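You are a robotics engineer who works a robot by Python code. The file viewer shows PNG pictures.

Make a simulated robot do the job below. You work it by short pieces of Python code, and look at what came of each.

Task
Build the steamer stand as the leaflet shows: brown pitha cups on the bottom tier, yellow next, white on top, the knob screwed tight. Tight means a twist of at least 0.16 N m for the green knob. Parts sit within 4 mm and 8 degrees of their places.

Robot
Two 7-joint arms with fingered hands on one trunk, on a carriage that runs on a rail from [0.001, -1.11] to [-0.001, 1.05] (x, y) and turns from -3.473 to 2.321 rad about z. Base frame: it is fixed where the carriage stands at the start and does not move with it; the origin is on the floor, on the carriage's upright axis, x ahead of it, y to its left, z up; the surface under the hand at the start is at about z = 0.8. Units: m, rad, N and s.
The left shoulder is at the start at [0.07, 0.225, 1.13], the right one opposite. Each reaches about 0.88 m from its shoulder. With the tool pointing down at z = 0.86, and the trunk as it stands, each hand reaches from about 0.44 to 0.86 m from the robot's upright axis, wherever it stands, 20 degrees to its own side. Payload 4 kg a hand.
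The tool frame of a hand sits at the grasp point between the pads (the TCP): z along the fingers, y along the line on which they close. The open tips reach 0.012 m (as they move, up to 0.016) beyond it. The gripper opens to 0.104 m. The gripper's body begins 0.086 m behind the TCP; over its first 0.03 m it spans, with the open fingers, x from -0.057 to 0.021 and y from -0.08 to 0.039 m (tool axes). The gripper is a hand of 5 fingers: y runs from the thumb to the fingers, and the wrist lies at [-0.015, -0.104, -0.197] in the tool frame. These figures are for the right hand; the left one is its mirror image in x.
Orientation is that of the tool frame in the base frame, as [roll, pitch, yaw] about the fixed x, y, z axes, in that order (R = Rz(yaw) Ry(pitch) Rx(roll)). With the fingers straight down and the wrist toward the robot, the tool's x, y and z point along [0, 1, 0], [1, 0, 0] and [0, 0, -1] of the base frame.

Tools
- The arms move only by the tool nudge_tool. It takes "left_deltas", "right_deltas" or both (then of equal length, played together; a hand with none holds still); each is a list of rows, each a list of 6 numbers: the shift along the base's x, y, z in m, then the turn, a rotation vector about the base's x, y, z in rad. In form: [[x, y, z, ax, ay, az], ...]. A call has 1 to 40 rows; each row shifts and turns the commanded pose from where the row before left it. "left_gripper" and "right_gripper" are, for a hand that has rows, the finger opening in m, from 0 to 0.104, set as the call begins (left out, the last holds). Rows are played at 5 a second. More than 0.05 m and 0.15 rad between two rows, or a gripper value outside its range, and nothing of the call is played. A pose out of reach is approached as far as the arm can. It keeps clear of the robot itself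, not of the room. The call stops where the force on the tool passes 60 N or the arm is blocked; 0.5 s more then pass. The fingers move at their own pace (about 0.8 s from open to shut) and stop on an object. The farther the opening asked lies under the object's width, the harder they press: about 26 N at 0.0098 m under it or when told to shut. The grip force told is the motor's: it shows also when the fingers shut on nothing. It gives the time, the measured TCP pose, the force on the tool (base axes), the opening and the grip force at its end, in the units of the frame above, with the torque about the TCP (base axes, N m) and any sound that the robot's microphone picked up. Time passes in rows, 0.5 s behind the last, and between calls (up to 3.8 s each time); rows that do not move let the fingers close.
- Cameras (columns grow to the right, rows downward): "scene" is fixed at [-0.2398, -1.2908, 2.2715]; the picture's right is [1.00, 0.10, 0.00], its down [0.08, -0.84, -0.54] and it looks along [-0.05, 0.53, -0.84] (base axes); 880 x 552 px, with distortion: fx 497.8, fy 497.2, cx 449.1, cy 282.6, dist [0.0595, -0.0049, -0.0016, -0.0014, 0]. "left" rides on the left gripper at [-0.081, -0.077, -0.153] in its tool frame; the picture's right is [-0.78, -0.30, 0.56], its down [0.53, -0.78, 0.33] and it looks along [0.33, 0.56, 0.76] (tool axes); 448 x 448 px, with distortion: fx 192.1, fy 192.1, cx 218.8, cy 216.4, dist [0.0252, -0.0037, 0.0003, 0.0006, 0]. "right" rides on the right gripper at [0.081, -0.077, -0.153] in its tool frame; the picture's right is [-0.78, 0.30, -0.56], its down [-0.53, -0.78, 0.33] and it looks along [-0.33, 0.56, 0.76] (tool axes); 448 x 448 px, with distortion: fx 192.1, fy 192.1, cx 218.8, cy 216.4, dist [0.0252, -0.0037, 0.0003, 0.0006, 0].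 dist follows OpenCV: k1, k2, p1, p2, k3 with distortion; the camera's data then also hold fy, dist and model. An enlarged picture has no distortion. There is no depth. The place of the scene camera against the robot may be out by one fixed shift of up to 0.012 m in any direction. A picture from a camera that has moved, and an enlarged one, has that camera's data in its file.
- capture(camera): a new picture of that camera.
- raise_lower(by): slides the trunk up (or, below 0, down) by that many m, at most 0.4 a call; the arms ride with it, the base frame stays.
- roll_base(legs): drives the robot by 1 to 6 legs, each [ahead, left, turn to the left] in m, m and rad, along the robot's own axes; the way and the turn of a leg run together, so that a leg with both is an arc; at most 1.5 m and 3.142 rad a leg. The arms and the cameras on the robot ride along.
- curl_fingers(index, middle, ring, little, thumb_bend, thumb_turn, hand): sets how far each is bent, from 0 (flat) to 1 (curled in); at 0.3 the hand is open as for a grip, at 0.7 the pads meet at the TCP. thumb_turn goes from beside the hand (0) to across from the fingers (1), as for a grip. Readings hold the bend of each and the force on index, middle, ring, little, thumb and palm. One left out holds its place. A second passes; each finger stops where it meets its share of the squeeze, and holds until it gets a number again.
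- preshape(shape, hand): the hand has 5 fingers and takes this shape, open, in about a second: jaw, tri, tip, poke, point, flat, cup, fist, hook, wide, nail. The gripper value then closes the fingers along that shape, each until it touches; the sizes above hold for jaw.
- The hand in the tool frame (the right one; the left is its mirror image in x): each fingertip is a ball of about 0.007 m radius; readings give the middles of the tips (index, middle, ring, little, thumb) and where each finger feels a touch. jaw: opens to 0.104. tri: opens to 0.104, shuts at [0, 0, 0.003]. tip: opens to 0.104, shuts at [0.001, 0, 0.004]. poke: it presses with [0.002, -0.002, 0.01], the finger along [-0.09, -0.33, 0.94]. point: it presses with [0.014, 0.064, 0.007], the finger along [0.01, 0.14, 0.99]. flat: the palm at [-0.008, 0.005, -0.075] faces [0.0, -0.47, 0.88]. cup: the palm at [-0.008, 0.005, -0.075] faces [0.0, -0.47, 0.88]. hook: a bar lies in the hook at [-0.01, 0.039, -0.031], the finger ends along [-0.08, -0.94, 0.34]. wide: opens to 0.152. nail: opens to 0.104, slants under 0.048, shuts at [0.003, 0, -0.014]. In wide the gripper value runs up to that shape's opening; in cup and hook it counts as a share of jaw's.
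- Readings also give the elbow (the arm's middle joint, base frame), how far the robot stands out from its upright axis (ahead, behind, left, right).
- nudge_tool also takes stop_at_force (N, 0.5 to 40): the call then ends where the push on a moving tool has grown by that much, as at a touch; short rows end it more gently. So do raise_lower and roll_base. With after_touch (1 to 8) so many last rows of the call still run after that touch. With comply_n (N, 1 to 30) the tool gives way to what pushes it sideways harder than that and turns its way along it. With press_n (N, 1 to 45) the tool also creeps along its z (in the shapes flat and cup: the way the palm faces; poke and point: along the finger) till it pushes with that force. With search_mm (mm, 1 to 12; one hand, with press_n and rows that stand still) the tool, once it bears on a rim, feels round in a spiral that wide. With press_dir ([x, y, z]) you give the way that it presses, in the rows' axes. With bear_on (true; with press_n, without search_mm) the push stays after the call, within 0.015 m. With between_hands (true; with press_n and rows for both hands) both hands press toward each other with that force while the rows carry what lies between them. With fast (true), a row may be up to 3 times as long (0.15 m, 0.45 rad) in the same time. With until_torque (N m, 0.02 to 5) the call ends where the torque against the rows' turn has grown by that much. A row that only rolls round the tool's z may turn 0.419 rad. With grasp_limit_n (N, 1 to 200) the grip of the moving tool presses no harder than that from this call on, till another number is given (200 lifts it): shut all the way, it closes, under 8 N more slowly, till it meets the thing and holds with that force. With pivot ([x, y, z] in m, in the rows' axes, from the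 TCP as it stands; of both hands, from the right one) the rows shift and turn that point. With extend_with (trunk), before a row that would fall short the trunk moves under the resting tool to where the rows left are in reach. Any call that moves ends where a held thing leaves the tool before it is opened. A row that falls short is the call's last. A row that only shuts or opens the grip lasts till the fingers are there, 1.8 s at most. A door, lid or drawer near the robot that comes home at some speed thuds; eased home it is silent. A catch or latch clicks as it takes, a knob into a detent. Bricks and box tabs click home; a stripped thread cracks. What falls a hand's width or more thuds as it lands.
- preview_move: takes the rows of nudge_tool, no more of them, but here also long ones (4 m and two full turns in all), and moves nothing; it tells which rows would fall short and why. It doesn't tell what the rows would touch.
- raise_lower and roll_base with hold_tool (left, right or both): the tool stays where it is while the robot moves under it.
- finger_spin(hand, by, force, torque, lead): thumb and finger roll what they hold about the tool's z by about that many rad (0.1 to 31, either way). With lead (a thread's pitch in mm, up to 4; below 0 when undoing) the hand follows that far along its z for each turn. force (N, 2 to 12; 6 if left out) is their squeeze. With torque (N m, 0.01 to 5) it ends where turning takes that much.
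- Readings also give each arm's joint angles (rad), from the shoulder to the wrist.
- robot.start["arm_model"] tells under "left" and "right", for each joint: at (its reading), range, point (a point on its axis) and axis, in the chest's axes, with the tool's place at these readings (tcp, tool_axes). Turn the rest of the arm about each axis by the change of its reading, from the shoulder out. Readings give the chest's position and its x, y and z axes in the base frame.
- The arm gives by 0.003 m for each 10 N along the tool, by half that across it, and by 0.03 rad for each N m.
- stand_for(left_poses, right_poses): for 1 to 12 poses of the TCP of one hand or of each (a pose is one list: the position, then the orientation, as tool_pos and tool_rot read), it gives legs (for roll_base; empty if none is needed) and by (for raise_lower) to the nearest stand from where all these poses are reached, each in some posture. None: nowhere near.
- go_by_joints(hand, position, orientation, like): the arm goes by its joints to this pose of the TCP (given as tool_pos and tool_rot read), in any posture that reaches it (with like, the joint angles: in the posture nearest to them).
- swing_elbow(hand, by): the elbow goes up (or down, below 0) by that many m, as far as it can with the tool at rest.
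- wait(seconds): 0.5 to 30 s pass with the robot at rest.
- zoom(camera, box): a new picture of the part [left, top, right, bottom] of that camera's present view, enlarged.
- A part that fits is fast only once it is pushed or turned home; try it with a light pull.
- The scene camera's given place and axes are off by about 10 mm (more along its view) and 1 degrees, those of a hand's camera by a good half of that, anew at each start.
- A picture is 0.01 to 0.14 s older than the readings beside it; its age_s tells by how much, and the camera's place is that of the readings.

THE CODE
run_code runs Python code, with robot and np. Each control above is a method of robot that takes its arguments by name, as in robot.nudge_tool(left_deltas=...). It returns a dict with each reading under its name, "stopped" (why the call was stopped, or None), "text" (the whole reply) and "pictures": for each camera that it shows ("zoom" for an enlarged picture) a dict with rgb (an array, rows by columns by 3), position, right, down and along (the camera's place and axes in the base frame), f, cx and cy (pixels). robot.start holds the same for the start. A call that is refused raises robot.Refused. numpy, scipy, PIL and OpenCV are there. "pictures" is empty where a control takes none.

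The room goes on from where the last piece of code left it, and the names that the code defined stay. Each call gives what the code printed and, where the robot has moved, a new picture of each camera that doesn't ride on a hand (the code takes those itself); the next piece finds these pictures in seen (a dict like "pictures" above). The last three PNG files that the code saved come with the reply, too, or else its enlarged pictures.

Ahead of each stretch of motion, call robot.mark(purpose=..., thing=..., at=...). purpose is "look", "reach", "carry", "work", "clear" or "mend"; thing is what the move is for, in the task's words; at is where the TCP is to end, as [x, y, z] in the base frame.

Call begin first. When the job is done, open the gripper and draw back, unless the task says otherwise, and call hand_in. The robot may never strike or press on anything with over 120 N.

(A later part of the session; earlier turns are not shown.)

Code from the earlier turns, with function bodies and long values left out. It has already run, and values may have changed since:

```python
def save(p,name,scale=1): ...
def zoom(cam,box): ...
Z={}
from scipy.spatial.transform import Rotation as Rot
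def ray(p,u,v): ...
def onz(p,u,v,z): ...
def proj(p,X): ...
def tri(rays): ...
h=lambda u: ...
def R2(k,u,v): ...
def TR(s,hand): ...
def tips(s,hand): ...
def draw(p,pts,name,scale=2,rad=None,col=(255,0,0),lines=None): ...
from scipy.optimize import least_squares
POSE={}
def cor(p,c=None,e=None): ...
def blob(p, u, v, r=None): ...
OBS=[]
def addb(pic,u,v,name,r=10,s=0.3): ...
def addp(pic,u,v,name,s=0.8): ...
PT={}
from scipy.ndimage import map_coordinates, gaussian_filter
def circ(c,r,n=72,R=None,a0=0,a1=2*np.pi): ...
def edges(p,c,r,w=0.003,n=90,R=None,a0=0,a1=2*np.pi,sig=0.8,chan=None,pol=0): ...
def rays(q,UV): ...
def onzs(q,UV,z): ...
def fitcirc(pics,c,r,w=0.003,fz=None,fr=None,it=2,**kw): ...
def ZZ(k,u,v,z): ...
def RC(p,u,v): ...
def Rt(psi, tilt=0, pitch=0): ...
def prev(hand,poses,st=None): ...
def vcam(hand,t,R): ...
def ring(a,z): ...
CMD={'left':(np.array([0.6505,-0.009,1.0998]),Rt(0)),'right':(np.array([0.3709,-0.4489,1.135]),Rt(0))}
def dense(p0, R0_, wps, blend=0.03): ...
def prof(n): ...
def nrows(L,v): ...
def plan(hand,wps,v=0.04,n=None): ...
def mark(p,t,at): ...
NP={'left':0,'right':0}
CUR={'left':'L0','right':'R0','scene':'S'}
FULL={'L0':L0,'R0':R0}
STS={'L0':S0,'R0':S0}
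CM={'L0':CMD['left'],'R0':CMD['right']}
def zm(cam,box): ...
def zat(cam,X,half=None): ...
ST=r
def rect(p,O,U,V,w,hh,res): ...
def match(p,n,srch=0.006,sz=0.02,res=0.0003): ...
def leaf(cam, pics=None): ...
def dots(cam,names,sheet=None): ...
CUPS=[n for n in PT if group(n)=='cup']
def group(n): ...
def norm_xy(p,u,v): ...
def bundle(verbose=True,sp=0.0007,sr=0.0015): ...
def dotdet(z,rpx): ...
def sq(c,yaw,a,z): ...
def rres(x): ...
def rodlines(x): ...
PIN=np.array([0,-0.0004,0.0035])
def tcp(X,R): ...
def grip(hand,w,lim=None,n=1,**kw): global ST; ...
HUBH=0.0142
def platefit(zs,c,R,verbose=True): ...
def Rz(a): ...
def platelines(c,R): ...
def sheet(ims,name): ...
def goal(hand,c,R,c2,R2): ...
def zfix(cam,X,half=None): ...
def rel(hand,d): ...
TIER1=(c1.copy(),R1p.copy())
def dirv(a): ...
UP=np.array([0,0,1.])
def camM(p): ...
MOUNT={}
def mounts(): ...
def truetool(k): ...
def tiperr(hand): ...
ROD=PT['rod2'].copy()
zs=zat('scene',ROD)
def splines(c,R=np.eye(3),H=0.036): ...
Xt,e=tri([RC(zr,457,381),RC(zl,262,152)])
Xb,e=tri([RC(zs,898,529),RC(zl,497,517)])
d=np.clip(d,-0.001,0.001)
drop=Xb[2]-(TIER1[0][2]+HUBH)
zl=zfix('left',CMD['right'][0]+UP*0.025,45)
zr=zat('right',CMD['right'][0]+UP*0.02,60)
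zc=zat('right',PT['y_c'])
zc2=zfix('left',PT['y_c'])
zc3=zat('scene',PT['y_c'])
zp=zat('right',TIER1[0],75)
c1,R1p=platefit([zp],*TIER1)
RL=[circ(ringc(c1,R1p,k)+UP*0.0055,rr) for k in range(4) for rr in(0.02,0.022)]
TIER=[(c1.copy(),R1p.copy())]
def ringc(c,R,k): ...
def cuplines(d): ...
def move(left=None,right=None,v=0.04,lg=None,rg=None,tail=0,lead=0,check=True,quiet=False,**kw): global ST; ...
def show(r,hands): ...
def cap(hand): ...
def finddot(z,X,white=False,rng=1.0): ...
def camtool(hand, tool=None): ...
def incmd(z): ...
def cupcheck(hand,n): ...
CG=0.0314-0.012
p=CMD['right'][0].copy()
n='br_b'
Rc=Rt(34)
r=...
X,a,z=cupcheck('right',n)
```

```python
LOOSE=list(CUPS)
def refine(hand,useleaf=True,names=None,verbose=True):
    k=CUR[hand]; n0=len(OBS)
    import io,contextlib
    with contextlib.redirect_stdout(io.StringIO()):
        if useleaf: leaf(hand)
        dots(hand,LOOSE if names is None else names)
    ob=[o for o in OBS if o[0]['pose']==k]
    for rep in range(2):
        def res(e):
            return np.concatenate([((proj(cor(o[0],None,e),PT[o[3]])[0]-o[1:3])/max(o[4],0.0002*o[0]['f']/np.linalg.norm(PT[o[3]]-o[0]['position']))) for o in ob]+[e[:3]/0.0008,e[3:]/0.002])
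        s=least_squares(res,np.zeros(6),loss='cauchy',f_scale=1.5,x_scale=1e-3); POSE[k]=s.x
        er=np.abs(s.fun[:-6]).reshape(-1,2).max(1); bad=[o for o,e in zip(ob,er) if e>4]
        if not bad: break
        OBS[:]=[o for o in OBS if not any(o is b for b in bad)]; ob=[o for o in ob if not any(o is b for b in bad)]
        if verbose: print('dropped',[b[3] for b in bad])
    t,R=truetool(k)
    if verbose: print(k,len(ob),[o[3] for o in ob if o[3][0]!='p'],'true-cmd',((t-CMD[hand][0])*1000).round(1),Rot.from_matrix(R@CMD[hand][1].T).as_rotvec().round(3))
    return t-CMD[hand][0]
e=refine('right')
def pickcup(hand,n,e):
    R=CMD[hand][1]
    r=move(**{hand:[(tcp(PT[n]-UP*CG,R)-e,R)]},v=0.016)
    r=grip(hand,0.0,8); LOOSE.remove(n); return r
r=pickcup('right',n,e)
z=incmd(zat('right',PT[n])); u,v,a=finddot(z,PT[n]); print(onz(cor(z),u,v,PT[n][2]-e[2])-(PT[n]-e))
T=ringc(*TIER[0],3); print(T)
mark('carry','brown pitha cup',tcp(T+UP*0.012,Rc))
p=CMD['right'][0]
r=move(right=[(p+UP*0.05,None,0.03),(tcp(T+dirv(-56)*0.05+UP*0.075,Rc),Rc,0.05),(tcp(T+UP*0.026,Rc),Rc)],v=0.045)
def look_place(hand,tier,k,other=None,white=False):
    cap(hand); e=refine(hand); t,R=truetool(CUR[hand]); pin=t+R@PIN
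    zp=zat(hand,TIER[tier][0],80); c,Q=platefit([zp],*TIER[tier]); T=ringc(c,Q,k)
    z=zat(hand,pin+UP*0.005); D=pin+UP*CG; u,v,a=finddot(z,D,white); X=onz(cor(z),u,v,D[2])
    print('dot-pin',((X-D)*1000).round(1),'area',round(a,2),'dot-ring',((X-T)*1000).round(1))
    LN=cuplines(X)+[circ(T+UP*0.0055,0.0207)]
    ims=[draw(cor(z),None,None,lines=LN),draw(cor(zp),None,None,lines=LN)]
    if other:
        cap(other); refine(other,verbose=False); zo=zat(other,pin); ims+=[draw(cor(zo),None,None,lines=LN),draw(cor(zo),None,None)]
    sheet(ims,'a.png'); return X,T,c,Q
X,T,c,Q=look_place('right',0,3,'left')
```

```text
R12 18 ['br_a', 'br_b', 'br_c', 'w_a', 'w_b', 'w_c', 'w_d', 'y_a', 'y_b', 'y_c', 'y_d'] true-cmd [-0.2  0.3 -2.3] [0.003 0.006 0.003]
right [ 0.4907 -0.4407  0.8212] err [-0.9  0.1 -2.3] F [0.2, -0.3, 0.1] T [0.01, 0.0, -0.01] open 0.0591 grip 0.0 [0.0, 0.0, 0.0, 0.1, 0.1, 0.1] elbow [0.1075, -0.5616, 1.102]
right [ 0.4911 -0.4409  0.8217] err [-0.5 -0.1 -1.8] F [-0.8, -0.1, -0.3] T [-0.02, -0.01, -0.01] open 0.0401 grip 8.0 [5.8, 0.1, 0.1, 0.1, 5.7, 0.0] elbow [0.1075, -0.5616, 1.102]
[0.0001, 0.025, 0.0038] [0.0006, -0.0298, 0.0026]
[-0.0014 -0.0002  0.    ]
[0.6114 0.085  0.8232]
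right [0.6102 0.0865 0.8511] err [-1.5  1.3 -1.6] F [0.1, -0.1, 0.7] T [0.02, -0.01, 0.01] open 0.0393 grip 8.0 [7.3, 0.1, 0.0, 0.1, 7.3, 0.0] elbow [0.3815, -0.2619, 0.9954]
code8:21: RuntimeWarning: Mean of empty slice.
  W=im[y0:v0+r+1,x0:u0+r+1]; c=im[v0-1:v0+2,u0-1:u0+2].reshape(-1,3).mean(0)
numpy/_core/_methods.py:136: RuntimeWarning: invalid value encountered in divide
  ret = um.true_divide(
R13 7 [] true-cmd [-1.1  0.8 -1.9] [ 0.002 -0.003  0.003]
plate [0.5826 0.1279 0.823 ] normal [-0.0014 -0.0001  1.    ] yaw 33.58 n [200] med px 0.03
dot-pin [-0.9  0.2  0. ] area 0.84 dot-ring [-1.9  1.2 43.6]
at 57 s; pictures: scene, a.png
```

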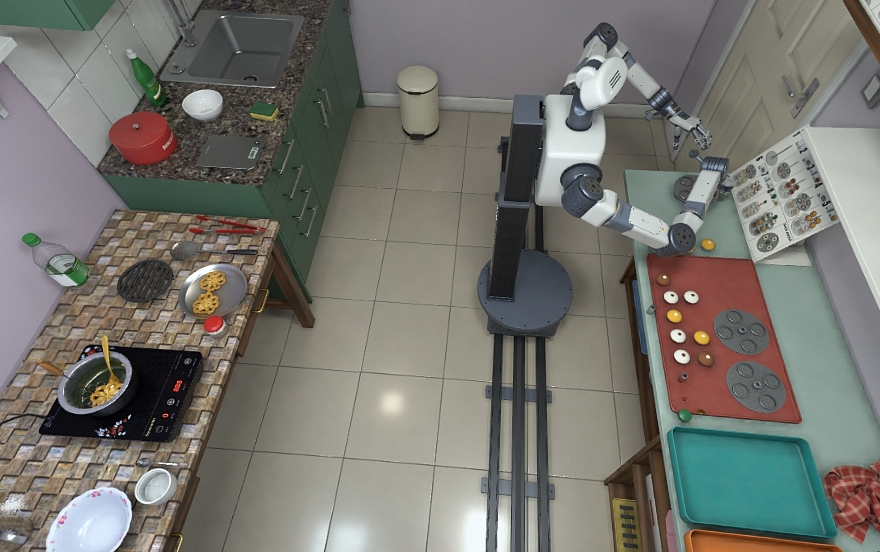

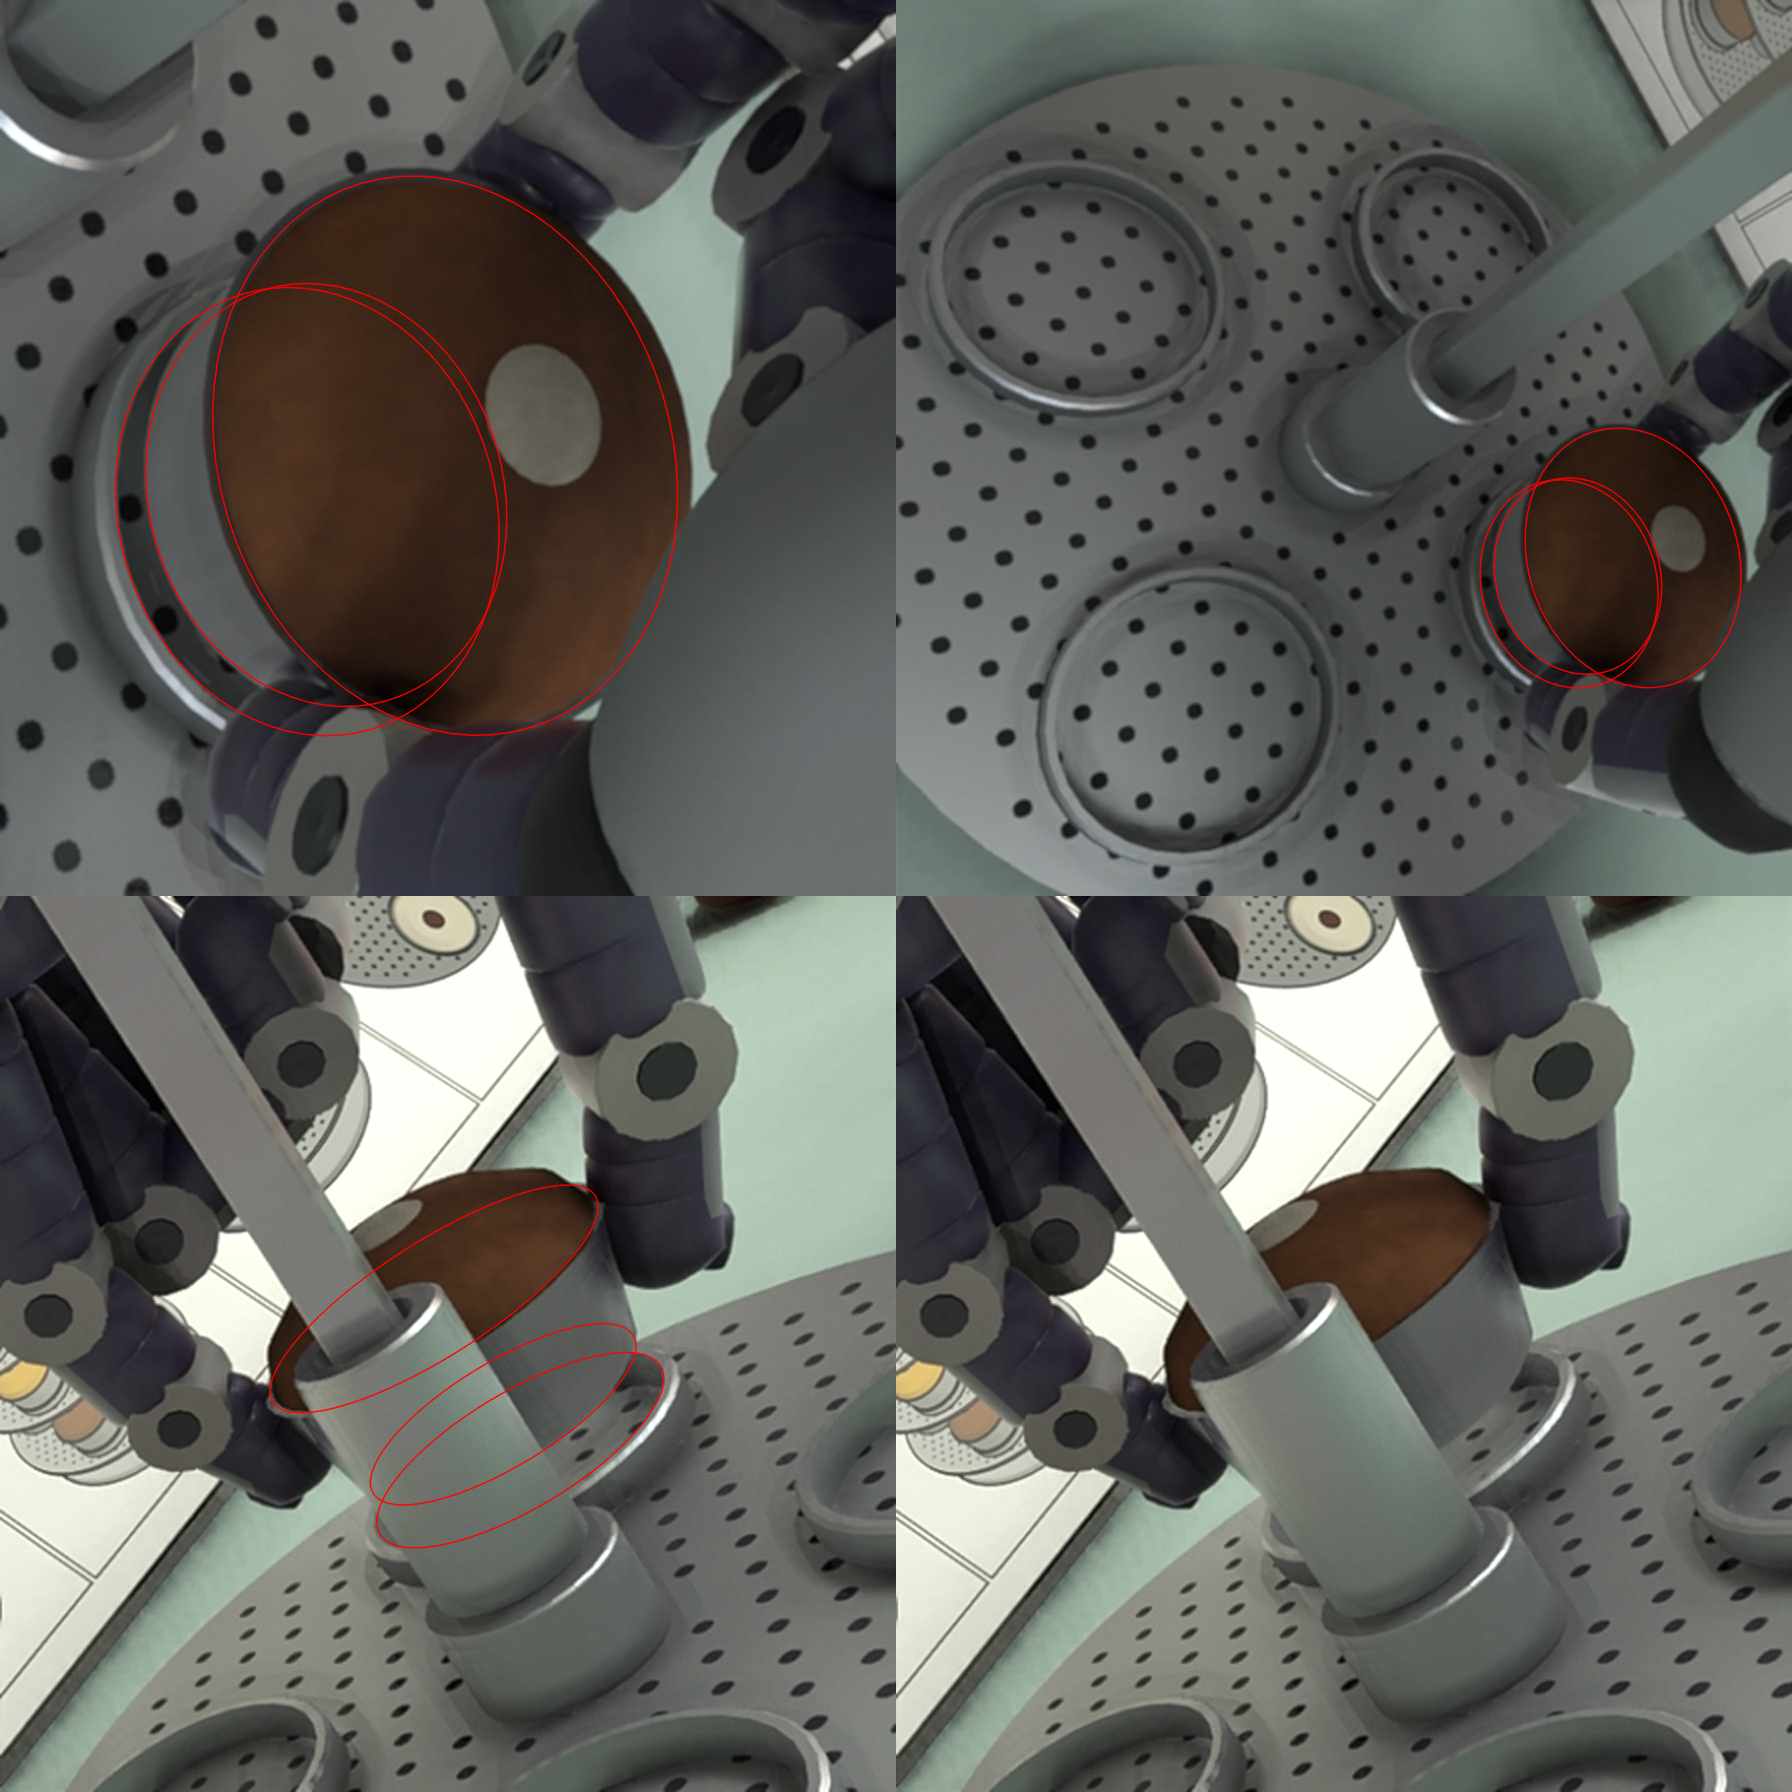

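```python
def anchor(hand):
    t,R=truetool(CUR[hand]); CMD[hand]=(t.copy(),CMD[hand][1])
def setcup(hand,X,T):
    anchor(hand); d=T+UP*0.0314-X; dxy=d*[1,1,0]
    r=move(**{hand:[(CMD[hand][0]+dxy-UP*0.003,None,0.002),rel(hand,d-UP*0.0003)]},v=0.004,stop_at_force=3.0)
    return r
def seated(hand,T,white=False):
    z=incmd(zat(hand,T+UP*0.02)); D=T+UP*0.0314
    return draw(cor(z),None,None,lines=cuplines(D)+[circ(T+UP*0.0055,0.0222)])
r=setcup('right',X,T); PLACED={'br_b':T}
im1=seated('right',T)
if not r['stopped']:
    p=CMD['right'][0].copy(); n='br_c'; Rc=Rt(-32)
    mark('clear','brown pitha cup',p+UP*0.04+dirv(-56)*0.02)
    r=move(right=[(p+UP*0.04+dirv(-56)*0.005,None)],rg=0.058,lead=1,v=0.02) if False else grip('right',0.058)
    mark('reach','brown pitha cup',tcp(PT[n]-UP*CG,Rc))
    r=move(right=[(p+UP*0.05+dirv(-56)*0.006,None,0.02),(p+UP*0.08+dirv(-70)*0.12,Rt(28),0.05),(tcp(PT[n]+UP*0.07+[0,0.04,0],Rc),Rc,0.04),(tcp(PT[n]+UP*0.025,Rc),Rc)],v=0.045)
    cap('right'); e=refine('right')
    zl=zfix('left',T+UP*0.02); zs=zat('scene',T)
    LN=cuplines(T+UP*0.0314)
    sheet([im1,draw(cor(zl),None,None,lines=LN),draw(cor(zs),None,None,lines=LN)[100:996,430:1326],draw(cor(zat('right',PT[n],60)),None,None,lines=cuplines(PT[n]))],'a.png')
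```

```text
right [0.6121 0.0844 0.8386] err [-0.4 -0.4  0.4] F [-0.1, 0.4, -0.3] T [-0.01, 0.04, -0.02] open 0.0393 grip 7.8 [7.5, 0.1, 0.0, 0.0, 7.3, 0.0] elbow [0.379, -0.2655, 0.9938]
right [0.612  0.0844 0.8382] err [-0.5 -0.4 -0. ] F [0.9, -0.2, -0.5] T [0.01, -0.02, 0.01] open 0.0589 grip 0.1 [0.0, 0.0, 0.0, 0.0, 0.0, 0.1] elbow [0.3819, -0.2645, 0.9946]
[-0.0002, 0.036, 0.0041] [-0.0005, -0.0373, 0.0027]
right [ 0.4915 -0.5856  0.8664] err [-0.2 -0.6  0.7] F [-0.4, 0.8, 0.0] T [0.03, 0.0, -0.01] open 0.0596 grip 0.1 [0.0, 0.1, 0.0, 0.1, 0.0, 0.0] elbow [0.0839, -0.5647, 1.1324]
R14 5 ['br_c', 'w_c', 'w_d', 'y_a', 'y_b'] true-cmd [1.7 0.  0.6] [ 0.004 -0.003  0.003]
at 65 s; pictures: scene, a.png
```

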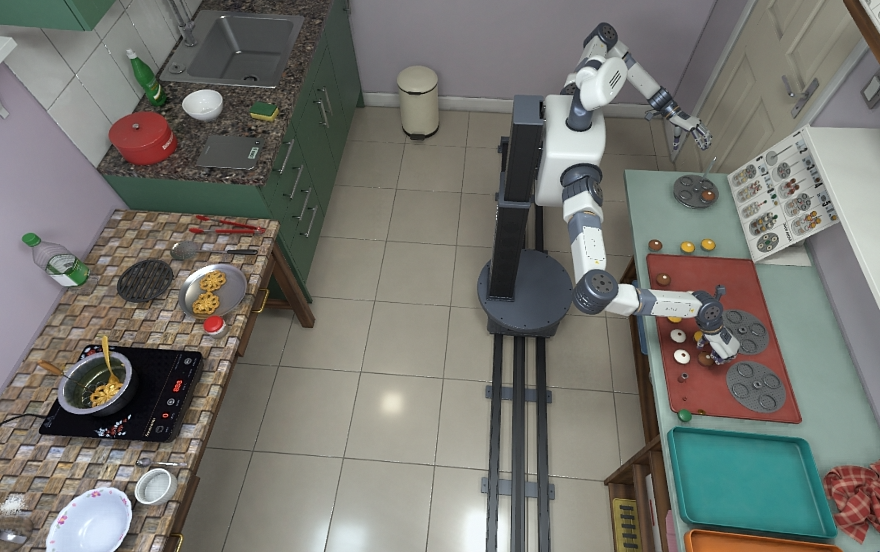

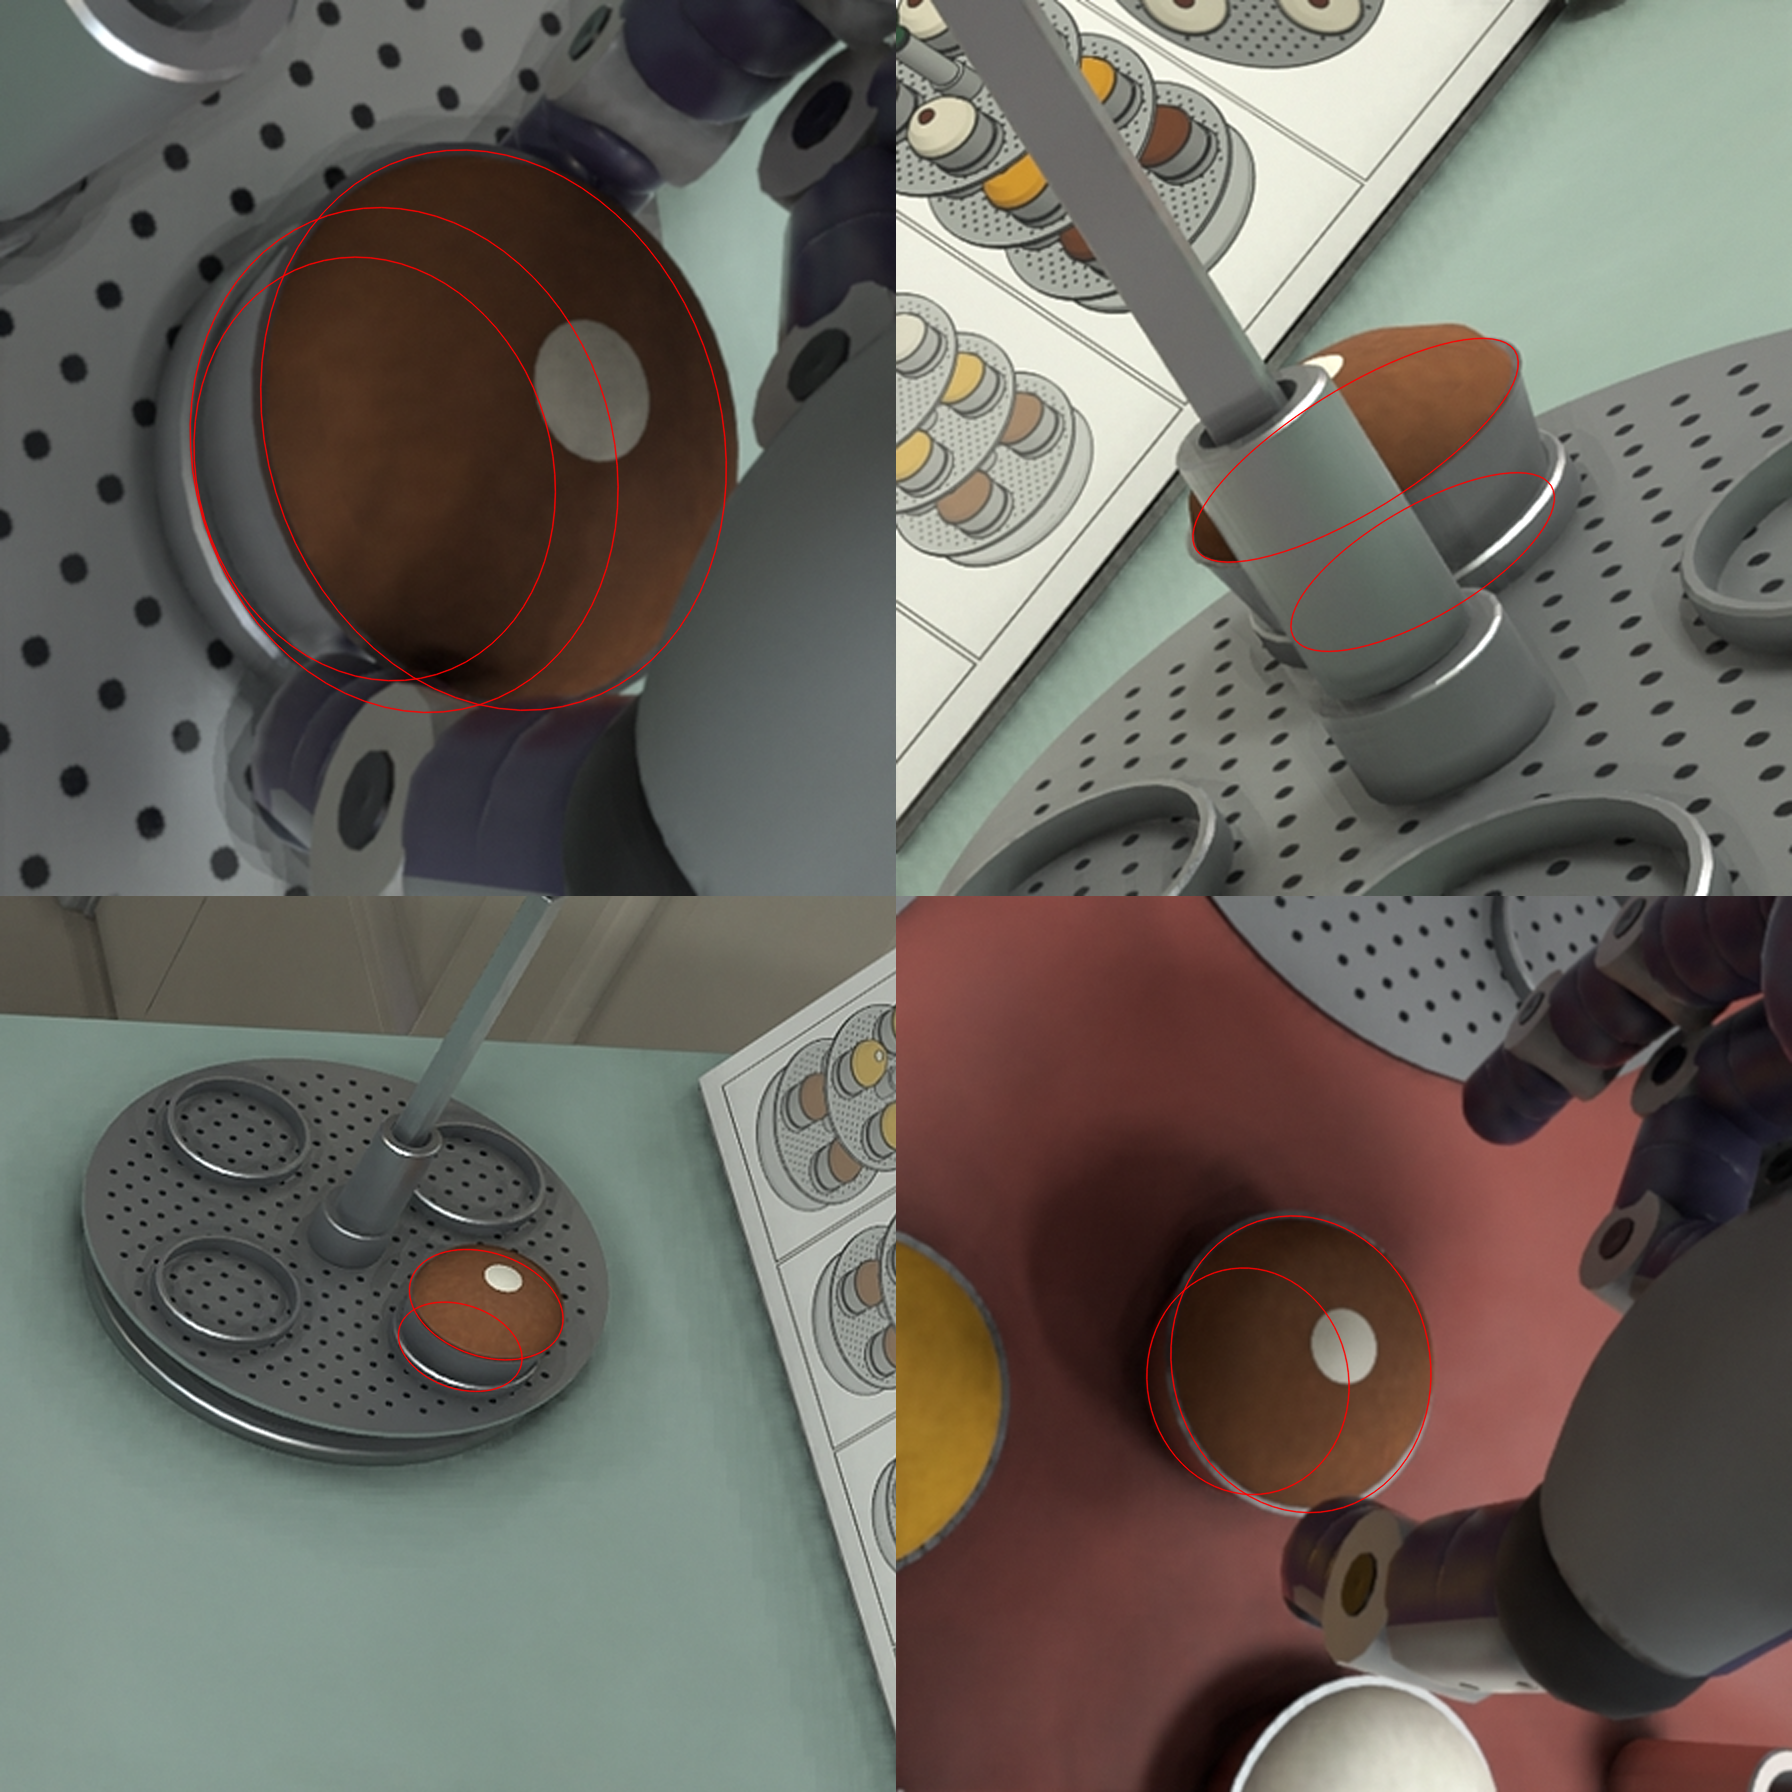

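```python
r=pickcup('right',n,e)
T=ringc(*TIER[0],2); Rp=Rt(-42)
mark('carry','brown pitha cup',tcp(T+UP*0.012,Rp))
p=CMD['right'][0]
r=move(right=[(p+UP*0.055,None,0.03),(tcp(T+[-0.035,-0.05,0.06],Rp),Rp,0.05),(tcp(T+UP*0.026,Rp),Rp)],v=0.045)
X,T,c,Q=look_place('right',0,2,'left')
```

```text
right [ 0.4899 -0.5858  0.8206] err [-0.1 -0.8 -0.1] F [1.0, -0.3, -0.4] T [0.03, 0.0, -0.01] open 0.0596 grip 0.1 [0.0, 0.0, 0.0, 0.0, 0.0, 0.0] elbow [0.088, -0.5687, 1.1197]
right [ 0.4899 -0.586   0.8206] err [-0.1 -1.  -0.1] F [0.4, 0.5, 0.1] T [0.01, 0.05, -0.02] open 0.0367 grip 7.6 [7.5, 0.0, 0.0, 0.0, 7.3, 0.1] elbow [0.088, -0.5687, 1.1197]
[0.0001, 0.0252, 0.0041] [0.0003, -0.0276, 0.0023]
right [0.5387 0.1003 0.8521] err [-1.2  1.  -0.5] F [0.1, 0.4, -0.8] T [-0.03, -0.03, 0.0] open 0.0368 grip 7.7 [7.6, 0.0, 0.1, 0.0, 7.3, 0.0] elbow [0.3995, -0.1567, 1.0964]
dropped ['y_d']
R15 24 ['y_b'] true-cmd [ 1.   1.4 -0.7] [0.002 0.001 0.003]
plate [0.5826 0.1283 0.8233] normal [-0.0011 -0.0013  1.    ] yaw 33.37 n [186] med px 0.04
dot-pin [0.1 0.5 0. ] area 0.86 dot-ring [ 1.3  1.6 44.6]
at 72 s; pictures: scene, a.png
```

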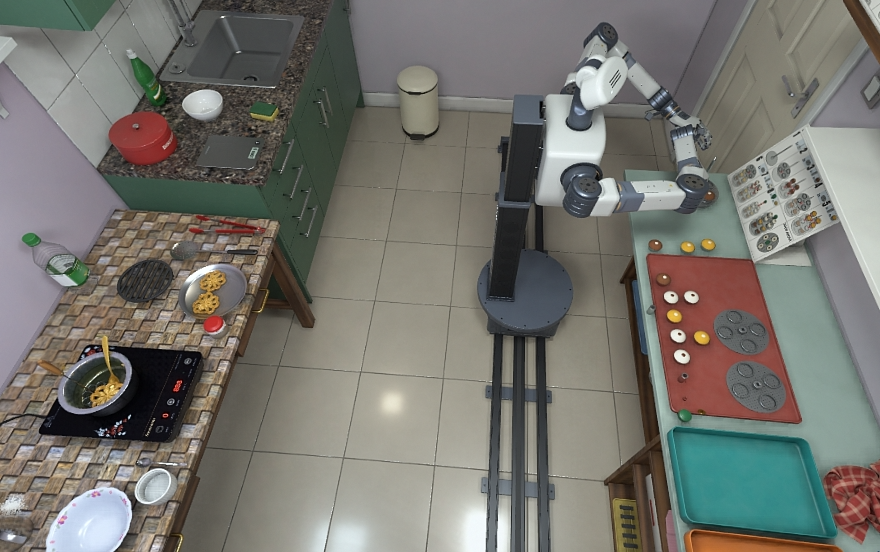

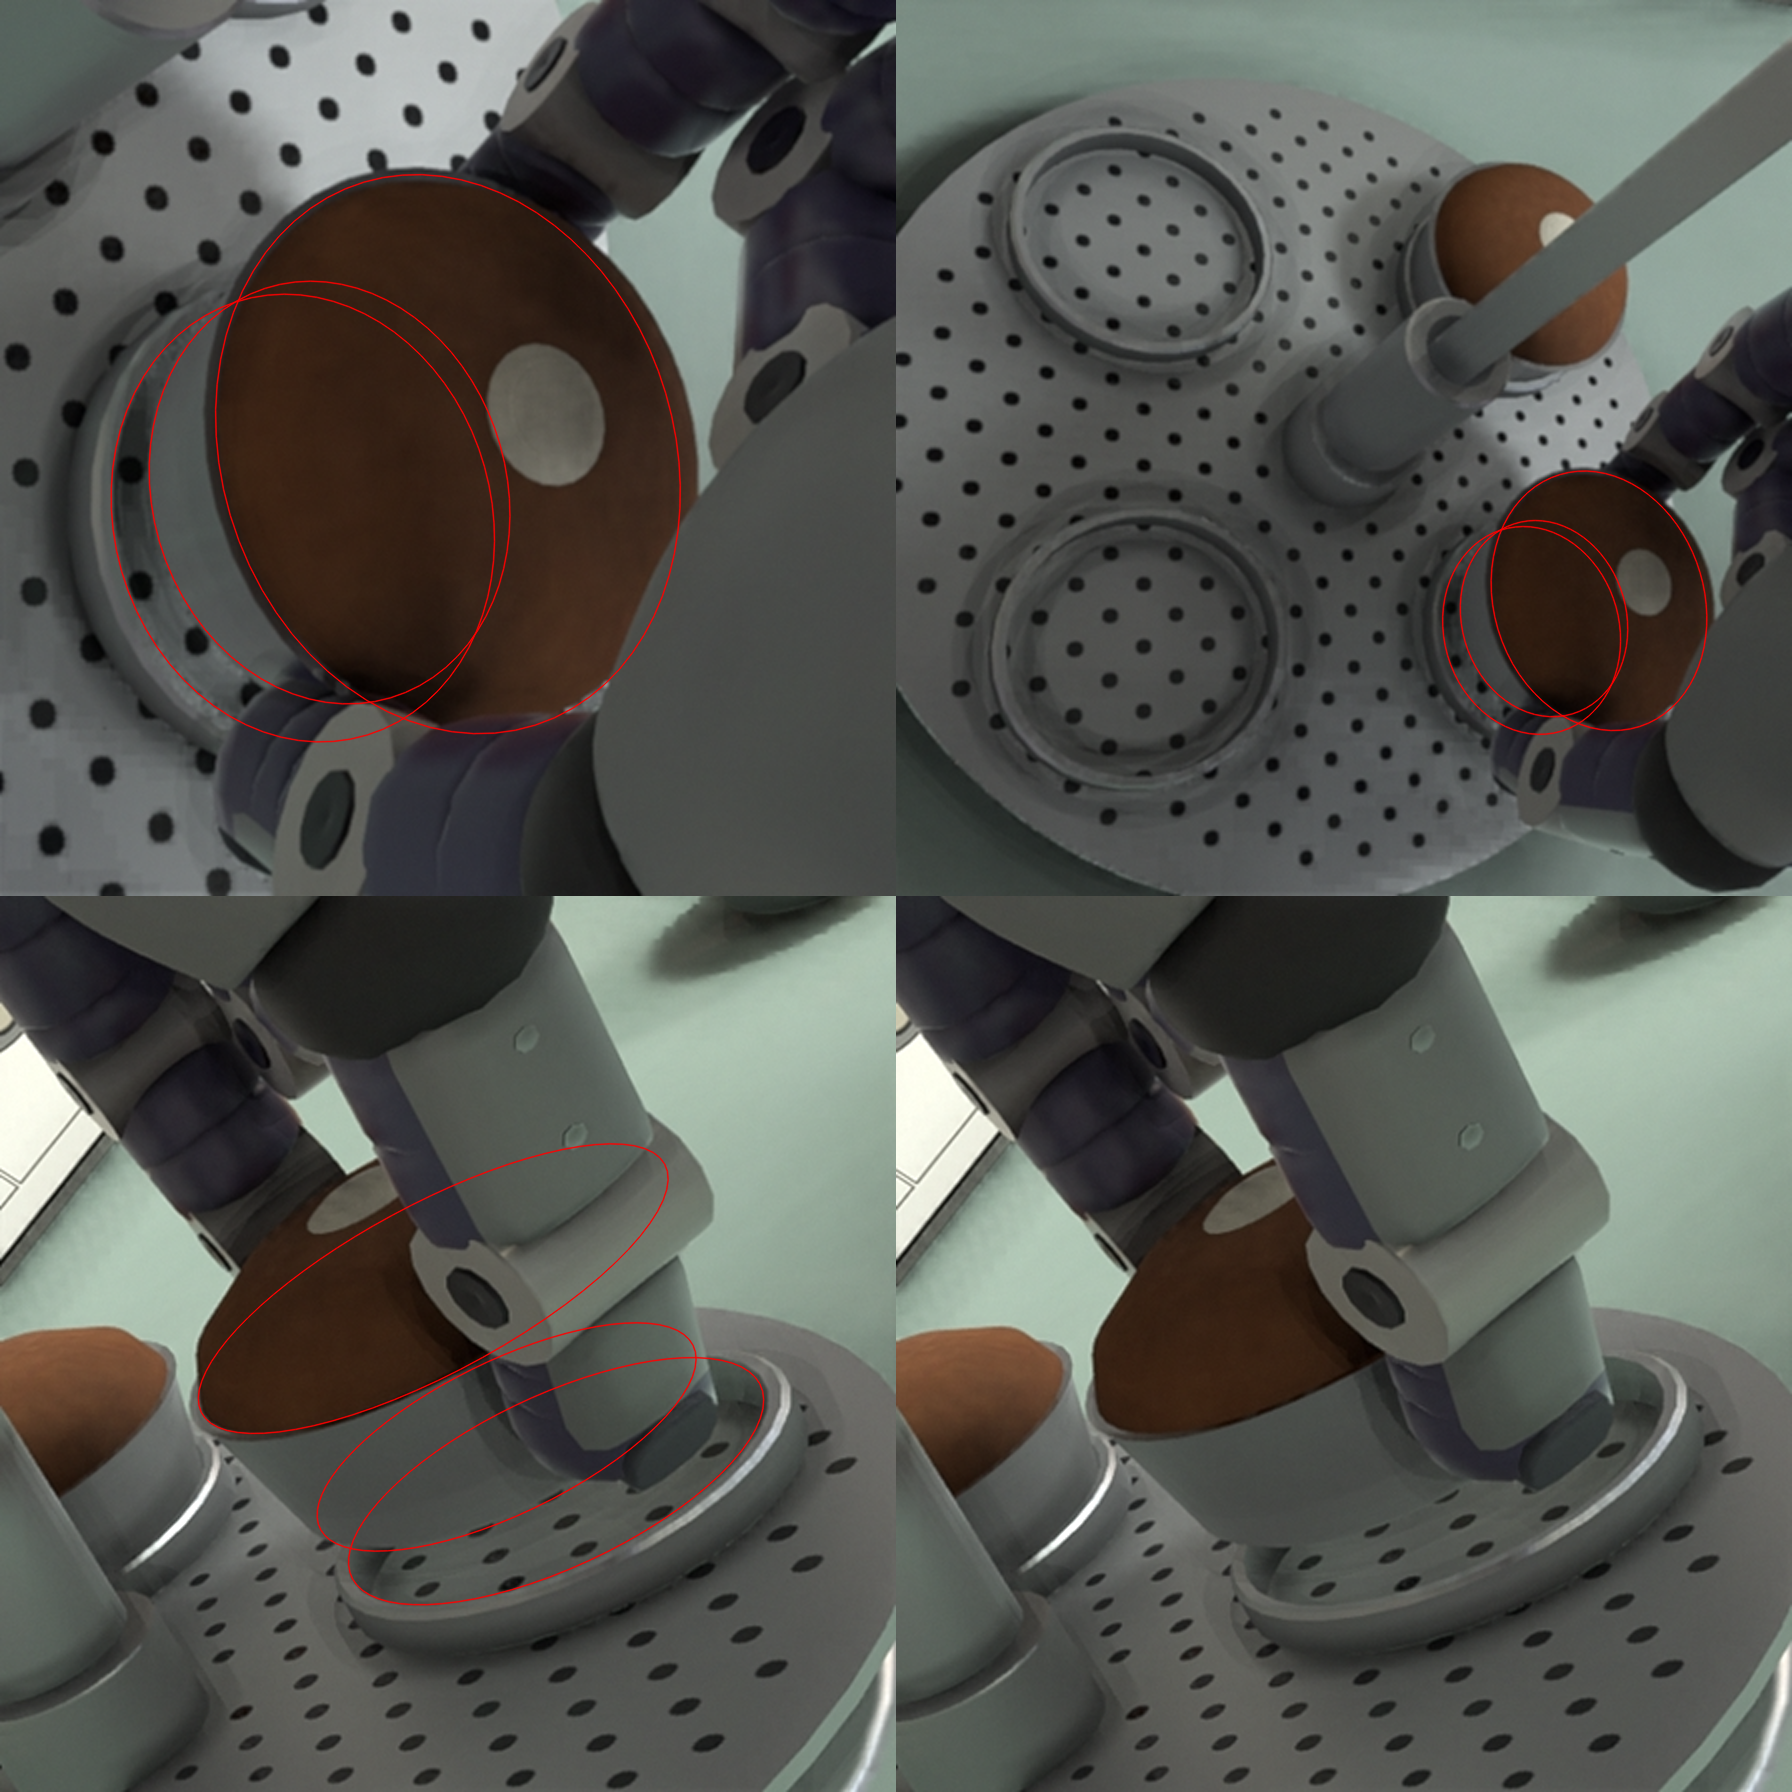

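```python
r=setcup('right',X,T); PLACED['br_c']=T
im1=seated('right',T)
assert not r['stopped']
p=CMD['right'][0].copy()
mark('clear','brown pitha cup',p+UP*0.045)
r=grip('right',0.057)
n='br_d'; Rc=Rt(-40); Rg=Rt(30,28); G2=np.r_[PT['hub2'][:2],0.8172]
mark('reach','brown pitha cup',tcp(PT[n]-UP*CG,Rc))
ST=robot.preshape(shape='tip',hand='left')
r=move(right=[(p+UP*0.045+dirv(214)*0.005,None,0.02),(p+UP*0.08+dirv(245)*0.10,Rt(-30),0.05),([0.58,-0.3,0.93],Rt(15,15),0.1),(tcp(G2+UP*0.05,Rg),Rg)],
       left=[([0.52,0.31,0.92],Rt(-42,0,25),0.03),([0.42,0.22,0.93],Rt(-40,0,10),0.06),([0.40,-0.10,0.91],Rc,0.04),(tcp(PT[n]+UP*0.025,Rc),Rc)],lg=0.06,v=0.045)
print(r['left_fingertips'])
cap('left'); e=refine('left'); cap('right'); refine('right')
zs=zat('scene',T)
sheet([im1,draw(cor(zs),None,None,lines=cuplines(T+UP*0.0314))[100:996,430:1326],draw(cor(zat('left',PT[n],45)),None,None,lines=cuplines(PT[n])),draw(cor(FULL[CUR['left']]),None,None)],'a.png')
```

```text
right [0.5383 0.0979 0.8381] err [-1.3 -1.2 -0.3] F [0.2, 0.0, 0.3] T [-0.01, -0.02, 0.01] open 0.0365 grip 7.8 [7.6, 0.0, 0.0, 0.0, 7.4, 0.0] elbow [0.4007, -0.1572, 1.0864]
right [0.5385 0.0979 0.8384] err [-1.1 -1.2  0. ] F [-0.1, -0.1, 0.1] T [0.01, 0.0, -0.01] open 0.0599 grip 0.1 [0.0, 0.1, 0.0, 0.0, 0.1, 0.0] elbow [0.4007, -0.1572, 1.0864]
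[-0.0003, 0.0363, 0.0039] [-0.0002, -0.0374, 0.0028]
Traceback (most recent call last):
  File "code36", line 10, in <module>
    r=move(right=[(p+UP*0.045+dirv(214)*0.005,None,0.02),(p+UP*0.08+dirv(245)*0.10,Rt(-30),0.05),([0.58,-0.3,0.93],Rt(15,15),0.1),(tcp(G2+UP*0.05,Rg),Rg)],
  File "code32", line 12, in move
    if not t.startswith('every row is in reach'): raise RuntimeError(t)
                                                  ^^^^^^^^^^^^^^^^^^^^^
RuntimeError: left hand would fall short: row 5, 12, 13, 14, 15, 16 (row 5: joint 3, 7 at its end (1 is at the shoulder); short by 0.037 m and 0.07 rad; another posture of the arm reaches the last pose; with extend_with the robot looks for a place from which the rows are in reach)
left fingertips at the last pose, as now bent (base frame): [[0.443, -0.184, 0.856], [0.402, -0.138, 0.902], [0.409, -0.123, 0.911], [0.415, -0.114, 0.914], [0.353, -0.109, 0.856]]
right fingertips at the last pose, as now bent (base frame): [[0.656, -0.453, 0.867], [0.637, -0.501, 0.908], [0.644, -0.518, 0.907], [0.649, -0.529, 0.908], [0.593, -0.49, 0.868]]
at 76 s; pictures: scene, 355_zoom.png
```

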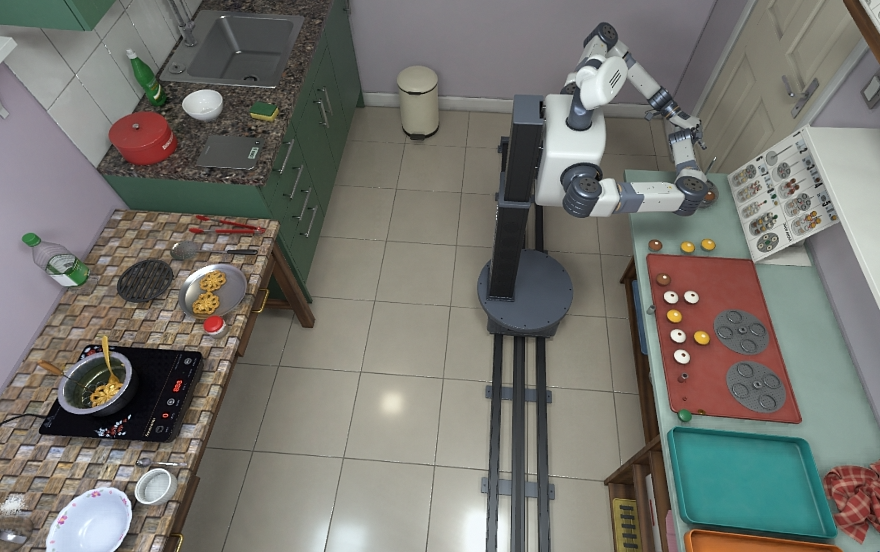

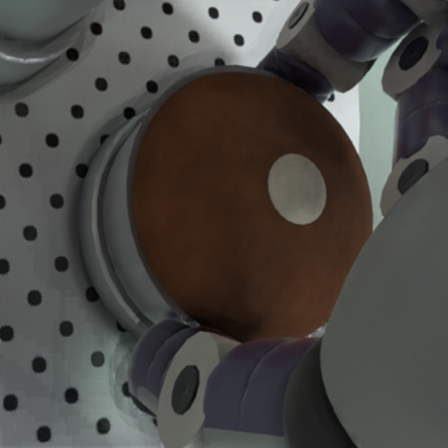

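```python
print(ST['left_joint angles'],ST['left_elbow'],ST['right_joint angles'])
def pv(v=0.045,**W):
    n=max(len(plan(k,w,v)[0]) for k,w in W.items())
    t=robot.preview_move(**{k+'_deltas':plan(k,w,v,n)[0] for k,w in W.items()})['text']
    return n,[l for l in t.split('\n') if 'fingertips' not in l]
E=(tcp(PT[n]+UP*0.025,Rc),Rc)
for nm,w in {'orig':[([0.52,0.31,0.92],Rt(-42,0,25),0.03),([0.42,0.22,0.93],Rt(-40,0,10),0.06),([0.40,-0.10,0.91],Rc,0.04),E],
 'b':[([0.50,0.29,0.92],Rt(-30,0,10),0.03),([0.43,0.2,0.93],Rt(-25,0,0),0.06),([0.40,-0.10,0.91],Rc,0.04),E],
 'c':[([0.50,0.27,0.94],Rt(-55,0,15),0.03),([0.43,0.2,0.95],Rt(-55,0,0),0.06),([0.40,-0.10,0.91],Rc,0.04),E],
 'd':[([0.54,0.28,0.96],Rt(-44,0,10),0.03),([0.44,0.17,0.96],Rt(-40,0,0),0.06),([0.40,-0.10,0.91],Rc,0.04),E],
 'e':[([0.52,0.28,0.93],Rt(-20,0,15),0.03),([0.43,0.17,0.94],Rt(-10,0,0),0.06),([0.40,-0.10,0.91],Rc,0.04),E]}.items():
    print(nm,pv(left=w))
```

```text
[1.888, 1.309, -2.381, 1.815, 0.497, 0.311, 0.918] [0.17, 0.5499, 1.1519] [1.442, -0.143, -1.716, 1.316, 0.958, -1.801, 2.185]
orig (16, ['left hand would fall short: row 4, 6, 7, 8, 9, 10, 11, 12, 13, 14, 15, 16 (row 4: joint 3, 7 at its end (1 is at the shoulder); short by 0.006 m and 0.017 rad; another posture of the arm reaches the last pose; with extend_with the robot looks for a place from which the rows are in reach)'])
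b (17, ['left hand would fall short: row 7, 8, 9, 10, 11, 12, 13, 14, 15, 16, 17 (row 7: joint 6, 7 at its end (1 is at the shoulder); short by 0.032 m and 0.035 rad; another posture of the arm reaches the last pose; with extend_with the robot looks for a place from which the rows are in reach)'])
c (16, ['left hand would fall short: row 6, 7, 8, 9, 10, 11, 12, 13, 14, 15, 16 (row 6: the arm would meet the other arm; short by 0.033 m and 0.07 rad; another posture of the arm reaches the last pose; with extend_with the robot looks for a place from which the rows are in reach)'])
d (17, ['left hand would fall short: row 6, 7, 8, 9, 10, 11, 12, 13, 14, 15, 16 (row 6: joint 3, 7 at its end (1 is at the shoulder); short by 0.044 m and 0.052 rad; another posture of the arm reaches the last pose; with extend_with the robot looks for a place from which the rows are in reach)'])
e (17, ['left hand would fall short: row 3, 4, 5, 6, 7, 8, 12, 13, 14 (row 3: joint 3 at its end (1 is at the shoulder); short by 0.01 m and 0.087 rad; another posture of the arm reaches the last pose; with extend_with the robot looks for a place from which the rows are in reach)'])
at 76 s; pictures: scene
```

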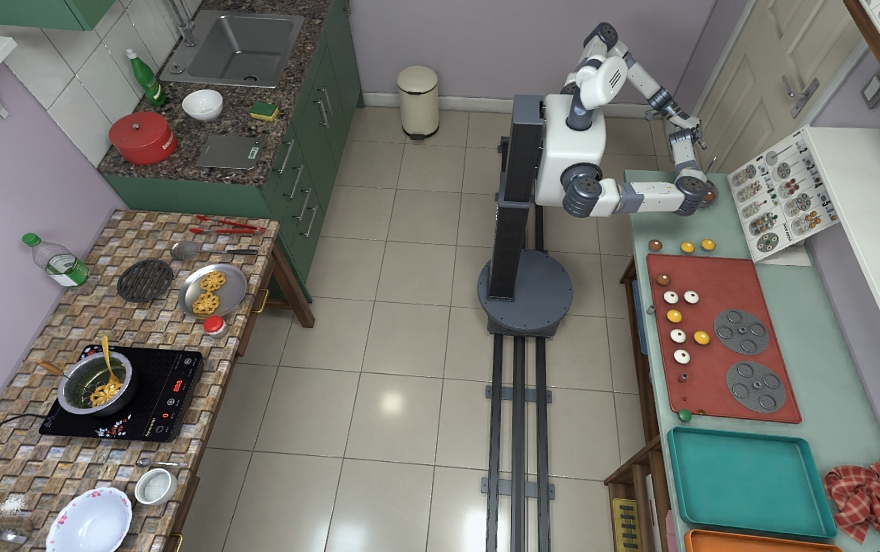

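```python
AM=robot.start['arm_model']
def fk(hand,q,chest=None):
    m=AM[hand]; R=np.eye(3); t=np.zeros(3); pts=[]
    for i in range(7):
        a=np.array(m['axis'][i]); a/=np.linalg.norm(a); p=np.array(m['point'][i]); pts.append(R@p+t)
        Q=Rot.from_rotvec(a*(q[i]-m['at'][i])).as_matrix(); t=t+R@(p-Q@p); R=R@Q
    c=np.array(ST['chest position'] if chest is None else chest)
    U,_,Vt=np.linalg.svd(np.array(m['tool_axes']).T)
    return R@np.array(m['tcp'])+t+c,R@U@Vt,np.array(pts)+c
for hd in('left','right'):
    p_,R_,pts=fk(hd,ST[hd+'_joint angles']); print(p_,ST[hd+'_tool_pos'],pts[3],Rot.from_matrix(R_@TR(ST,hd)[1].T).magnitude())
def ik(hand,p,R,q0,w=0.01):
    rg=np.array(AM[hand]['range'])
    def res(q):
        a,Q,_=fk(hand,q); return np.r_[(a-p)*10,Rot.from_matrix(Q@R.T).as_rotvec()*2,w*(q-q0)]
    s=least_squares(res,np.clip(q0,rg[:,0]+.02,rg[:,1]-.02),bounds=(rg[:,0]+0.01,rg[:,1]-0.01)); return s.x,np.linalg.norm(s.fun[:6])
q0=np.array(ST['left_joint angles']); QN=np.array([1.3,0.5,-1.4,1.6,0.9,-1.2,0.3])
qe,er=ik('left',*E,QN); print(qe,er,fk('left',qe)[2][3])
for u in np.linspace(0,1,11):
    a,Q,pts=fk('left',q0+(qe-q0)*u); print(round(u,1),a,Rot.from_matrix(Q@Rt(0).T).as_euler('xyz',degrees=True).round(),np.linalg.norm((a-ROD)[:2]).round(3),pts[3])
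```

```text
[0.5587 0.2909 0.8888] [0.5593, 0.2892, 0.889] [0.1706 0.5505 1.1501] 0.0017418796761042932
[0.5378 0.0982 0.838 ] [0.5385, 0.098, 0.8384] [ 0.4005 -0.1564  1.0864] 0.0019902212814637
[ 1.093   0.098  -1.4084  1.9664  0.6021 -1.5084  1.0136] 7.886104291877375e-05 [0.3735 0.2392 0.9786]
0.0 [0.5587 0.2909 0.8888] [ -0. -34. -44.] 0.165 [0.1706 0.5505 1.1501]
0.1 [0.5778 0.2529 0.8752] [  2. -28. -45.] 0.126 [0.21   0.5353 1.1528]
0.2 [0.5893 0.2087 0.8614] [  5. -24. -45.] 0.082 [0.2479 0.5155 1.149 ]
0.3 [0.5922 0.1598 0.8481] [  6. -20. -46.] 0.034 [0.283  0.4912 1.1391]
0.4 [0.5859 0.1082 0.8366] [  7. -16. -46.] 0.019 [0.314  0.4629 1.1239]
0.5 [0.5707 0.0559 0.8281] [  7. -14. -45.] 0.072 [0.34   0.4311 1.1041]
0.6 [0.5472 0.0051 0.8237] [  7. -11. -45.] 0.127 [0.36   0.3964 1.0809]
0.7 [ 0.5166 -0.0423  0.8242] [  6.  -9. -44.] 0.182 [0.3736 0.3592 1.0555]
0.8 [ 0.4805 -0.0844  0.8304] [  4.  -6. -43.] 0.235 [0.3803 0.3202 1.0291]
0.9 [ 0.4409 -0.1197  0.8422] [  2.  -3. -41.] 0.285 [0.3802 0.28   1.003 ]
1.0 [ 0.3996 -0.1472  0.8594] [ -0.   0. -40.] 0.33 [0.3735 0.2392 0.9786]
at 76 s; pictures: none, as the robot has not moved
```

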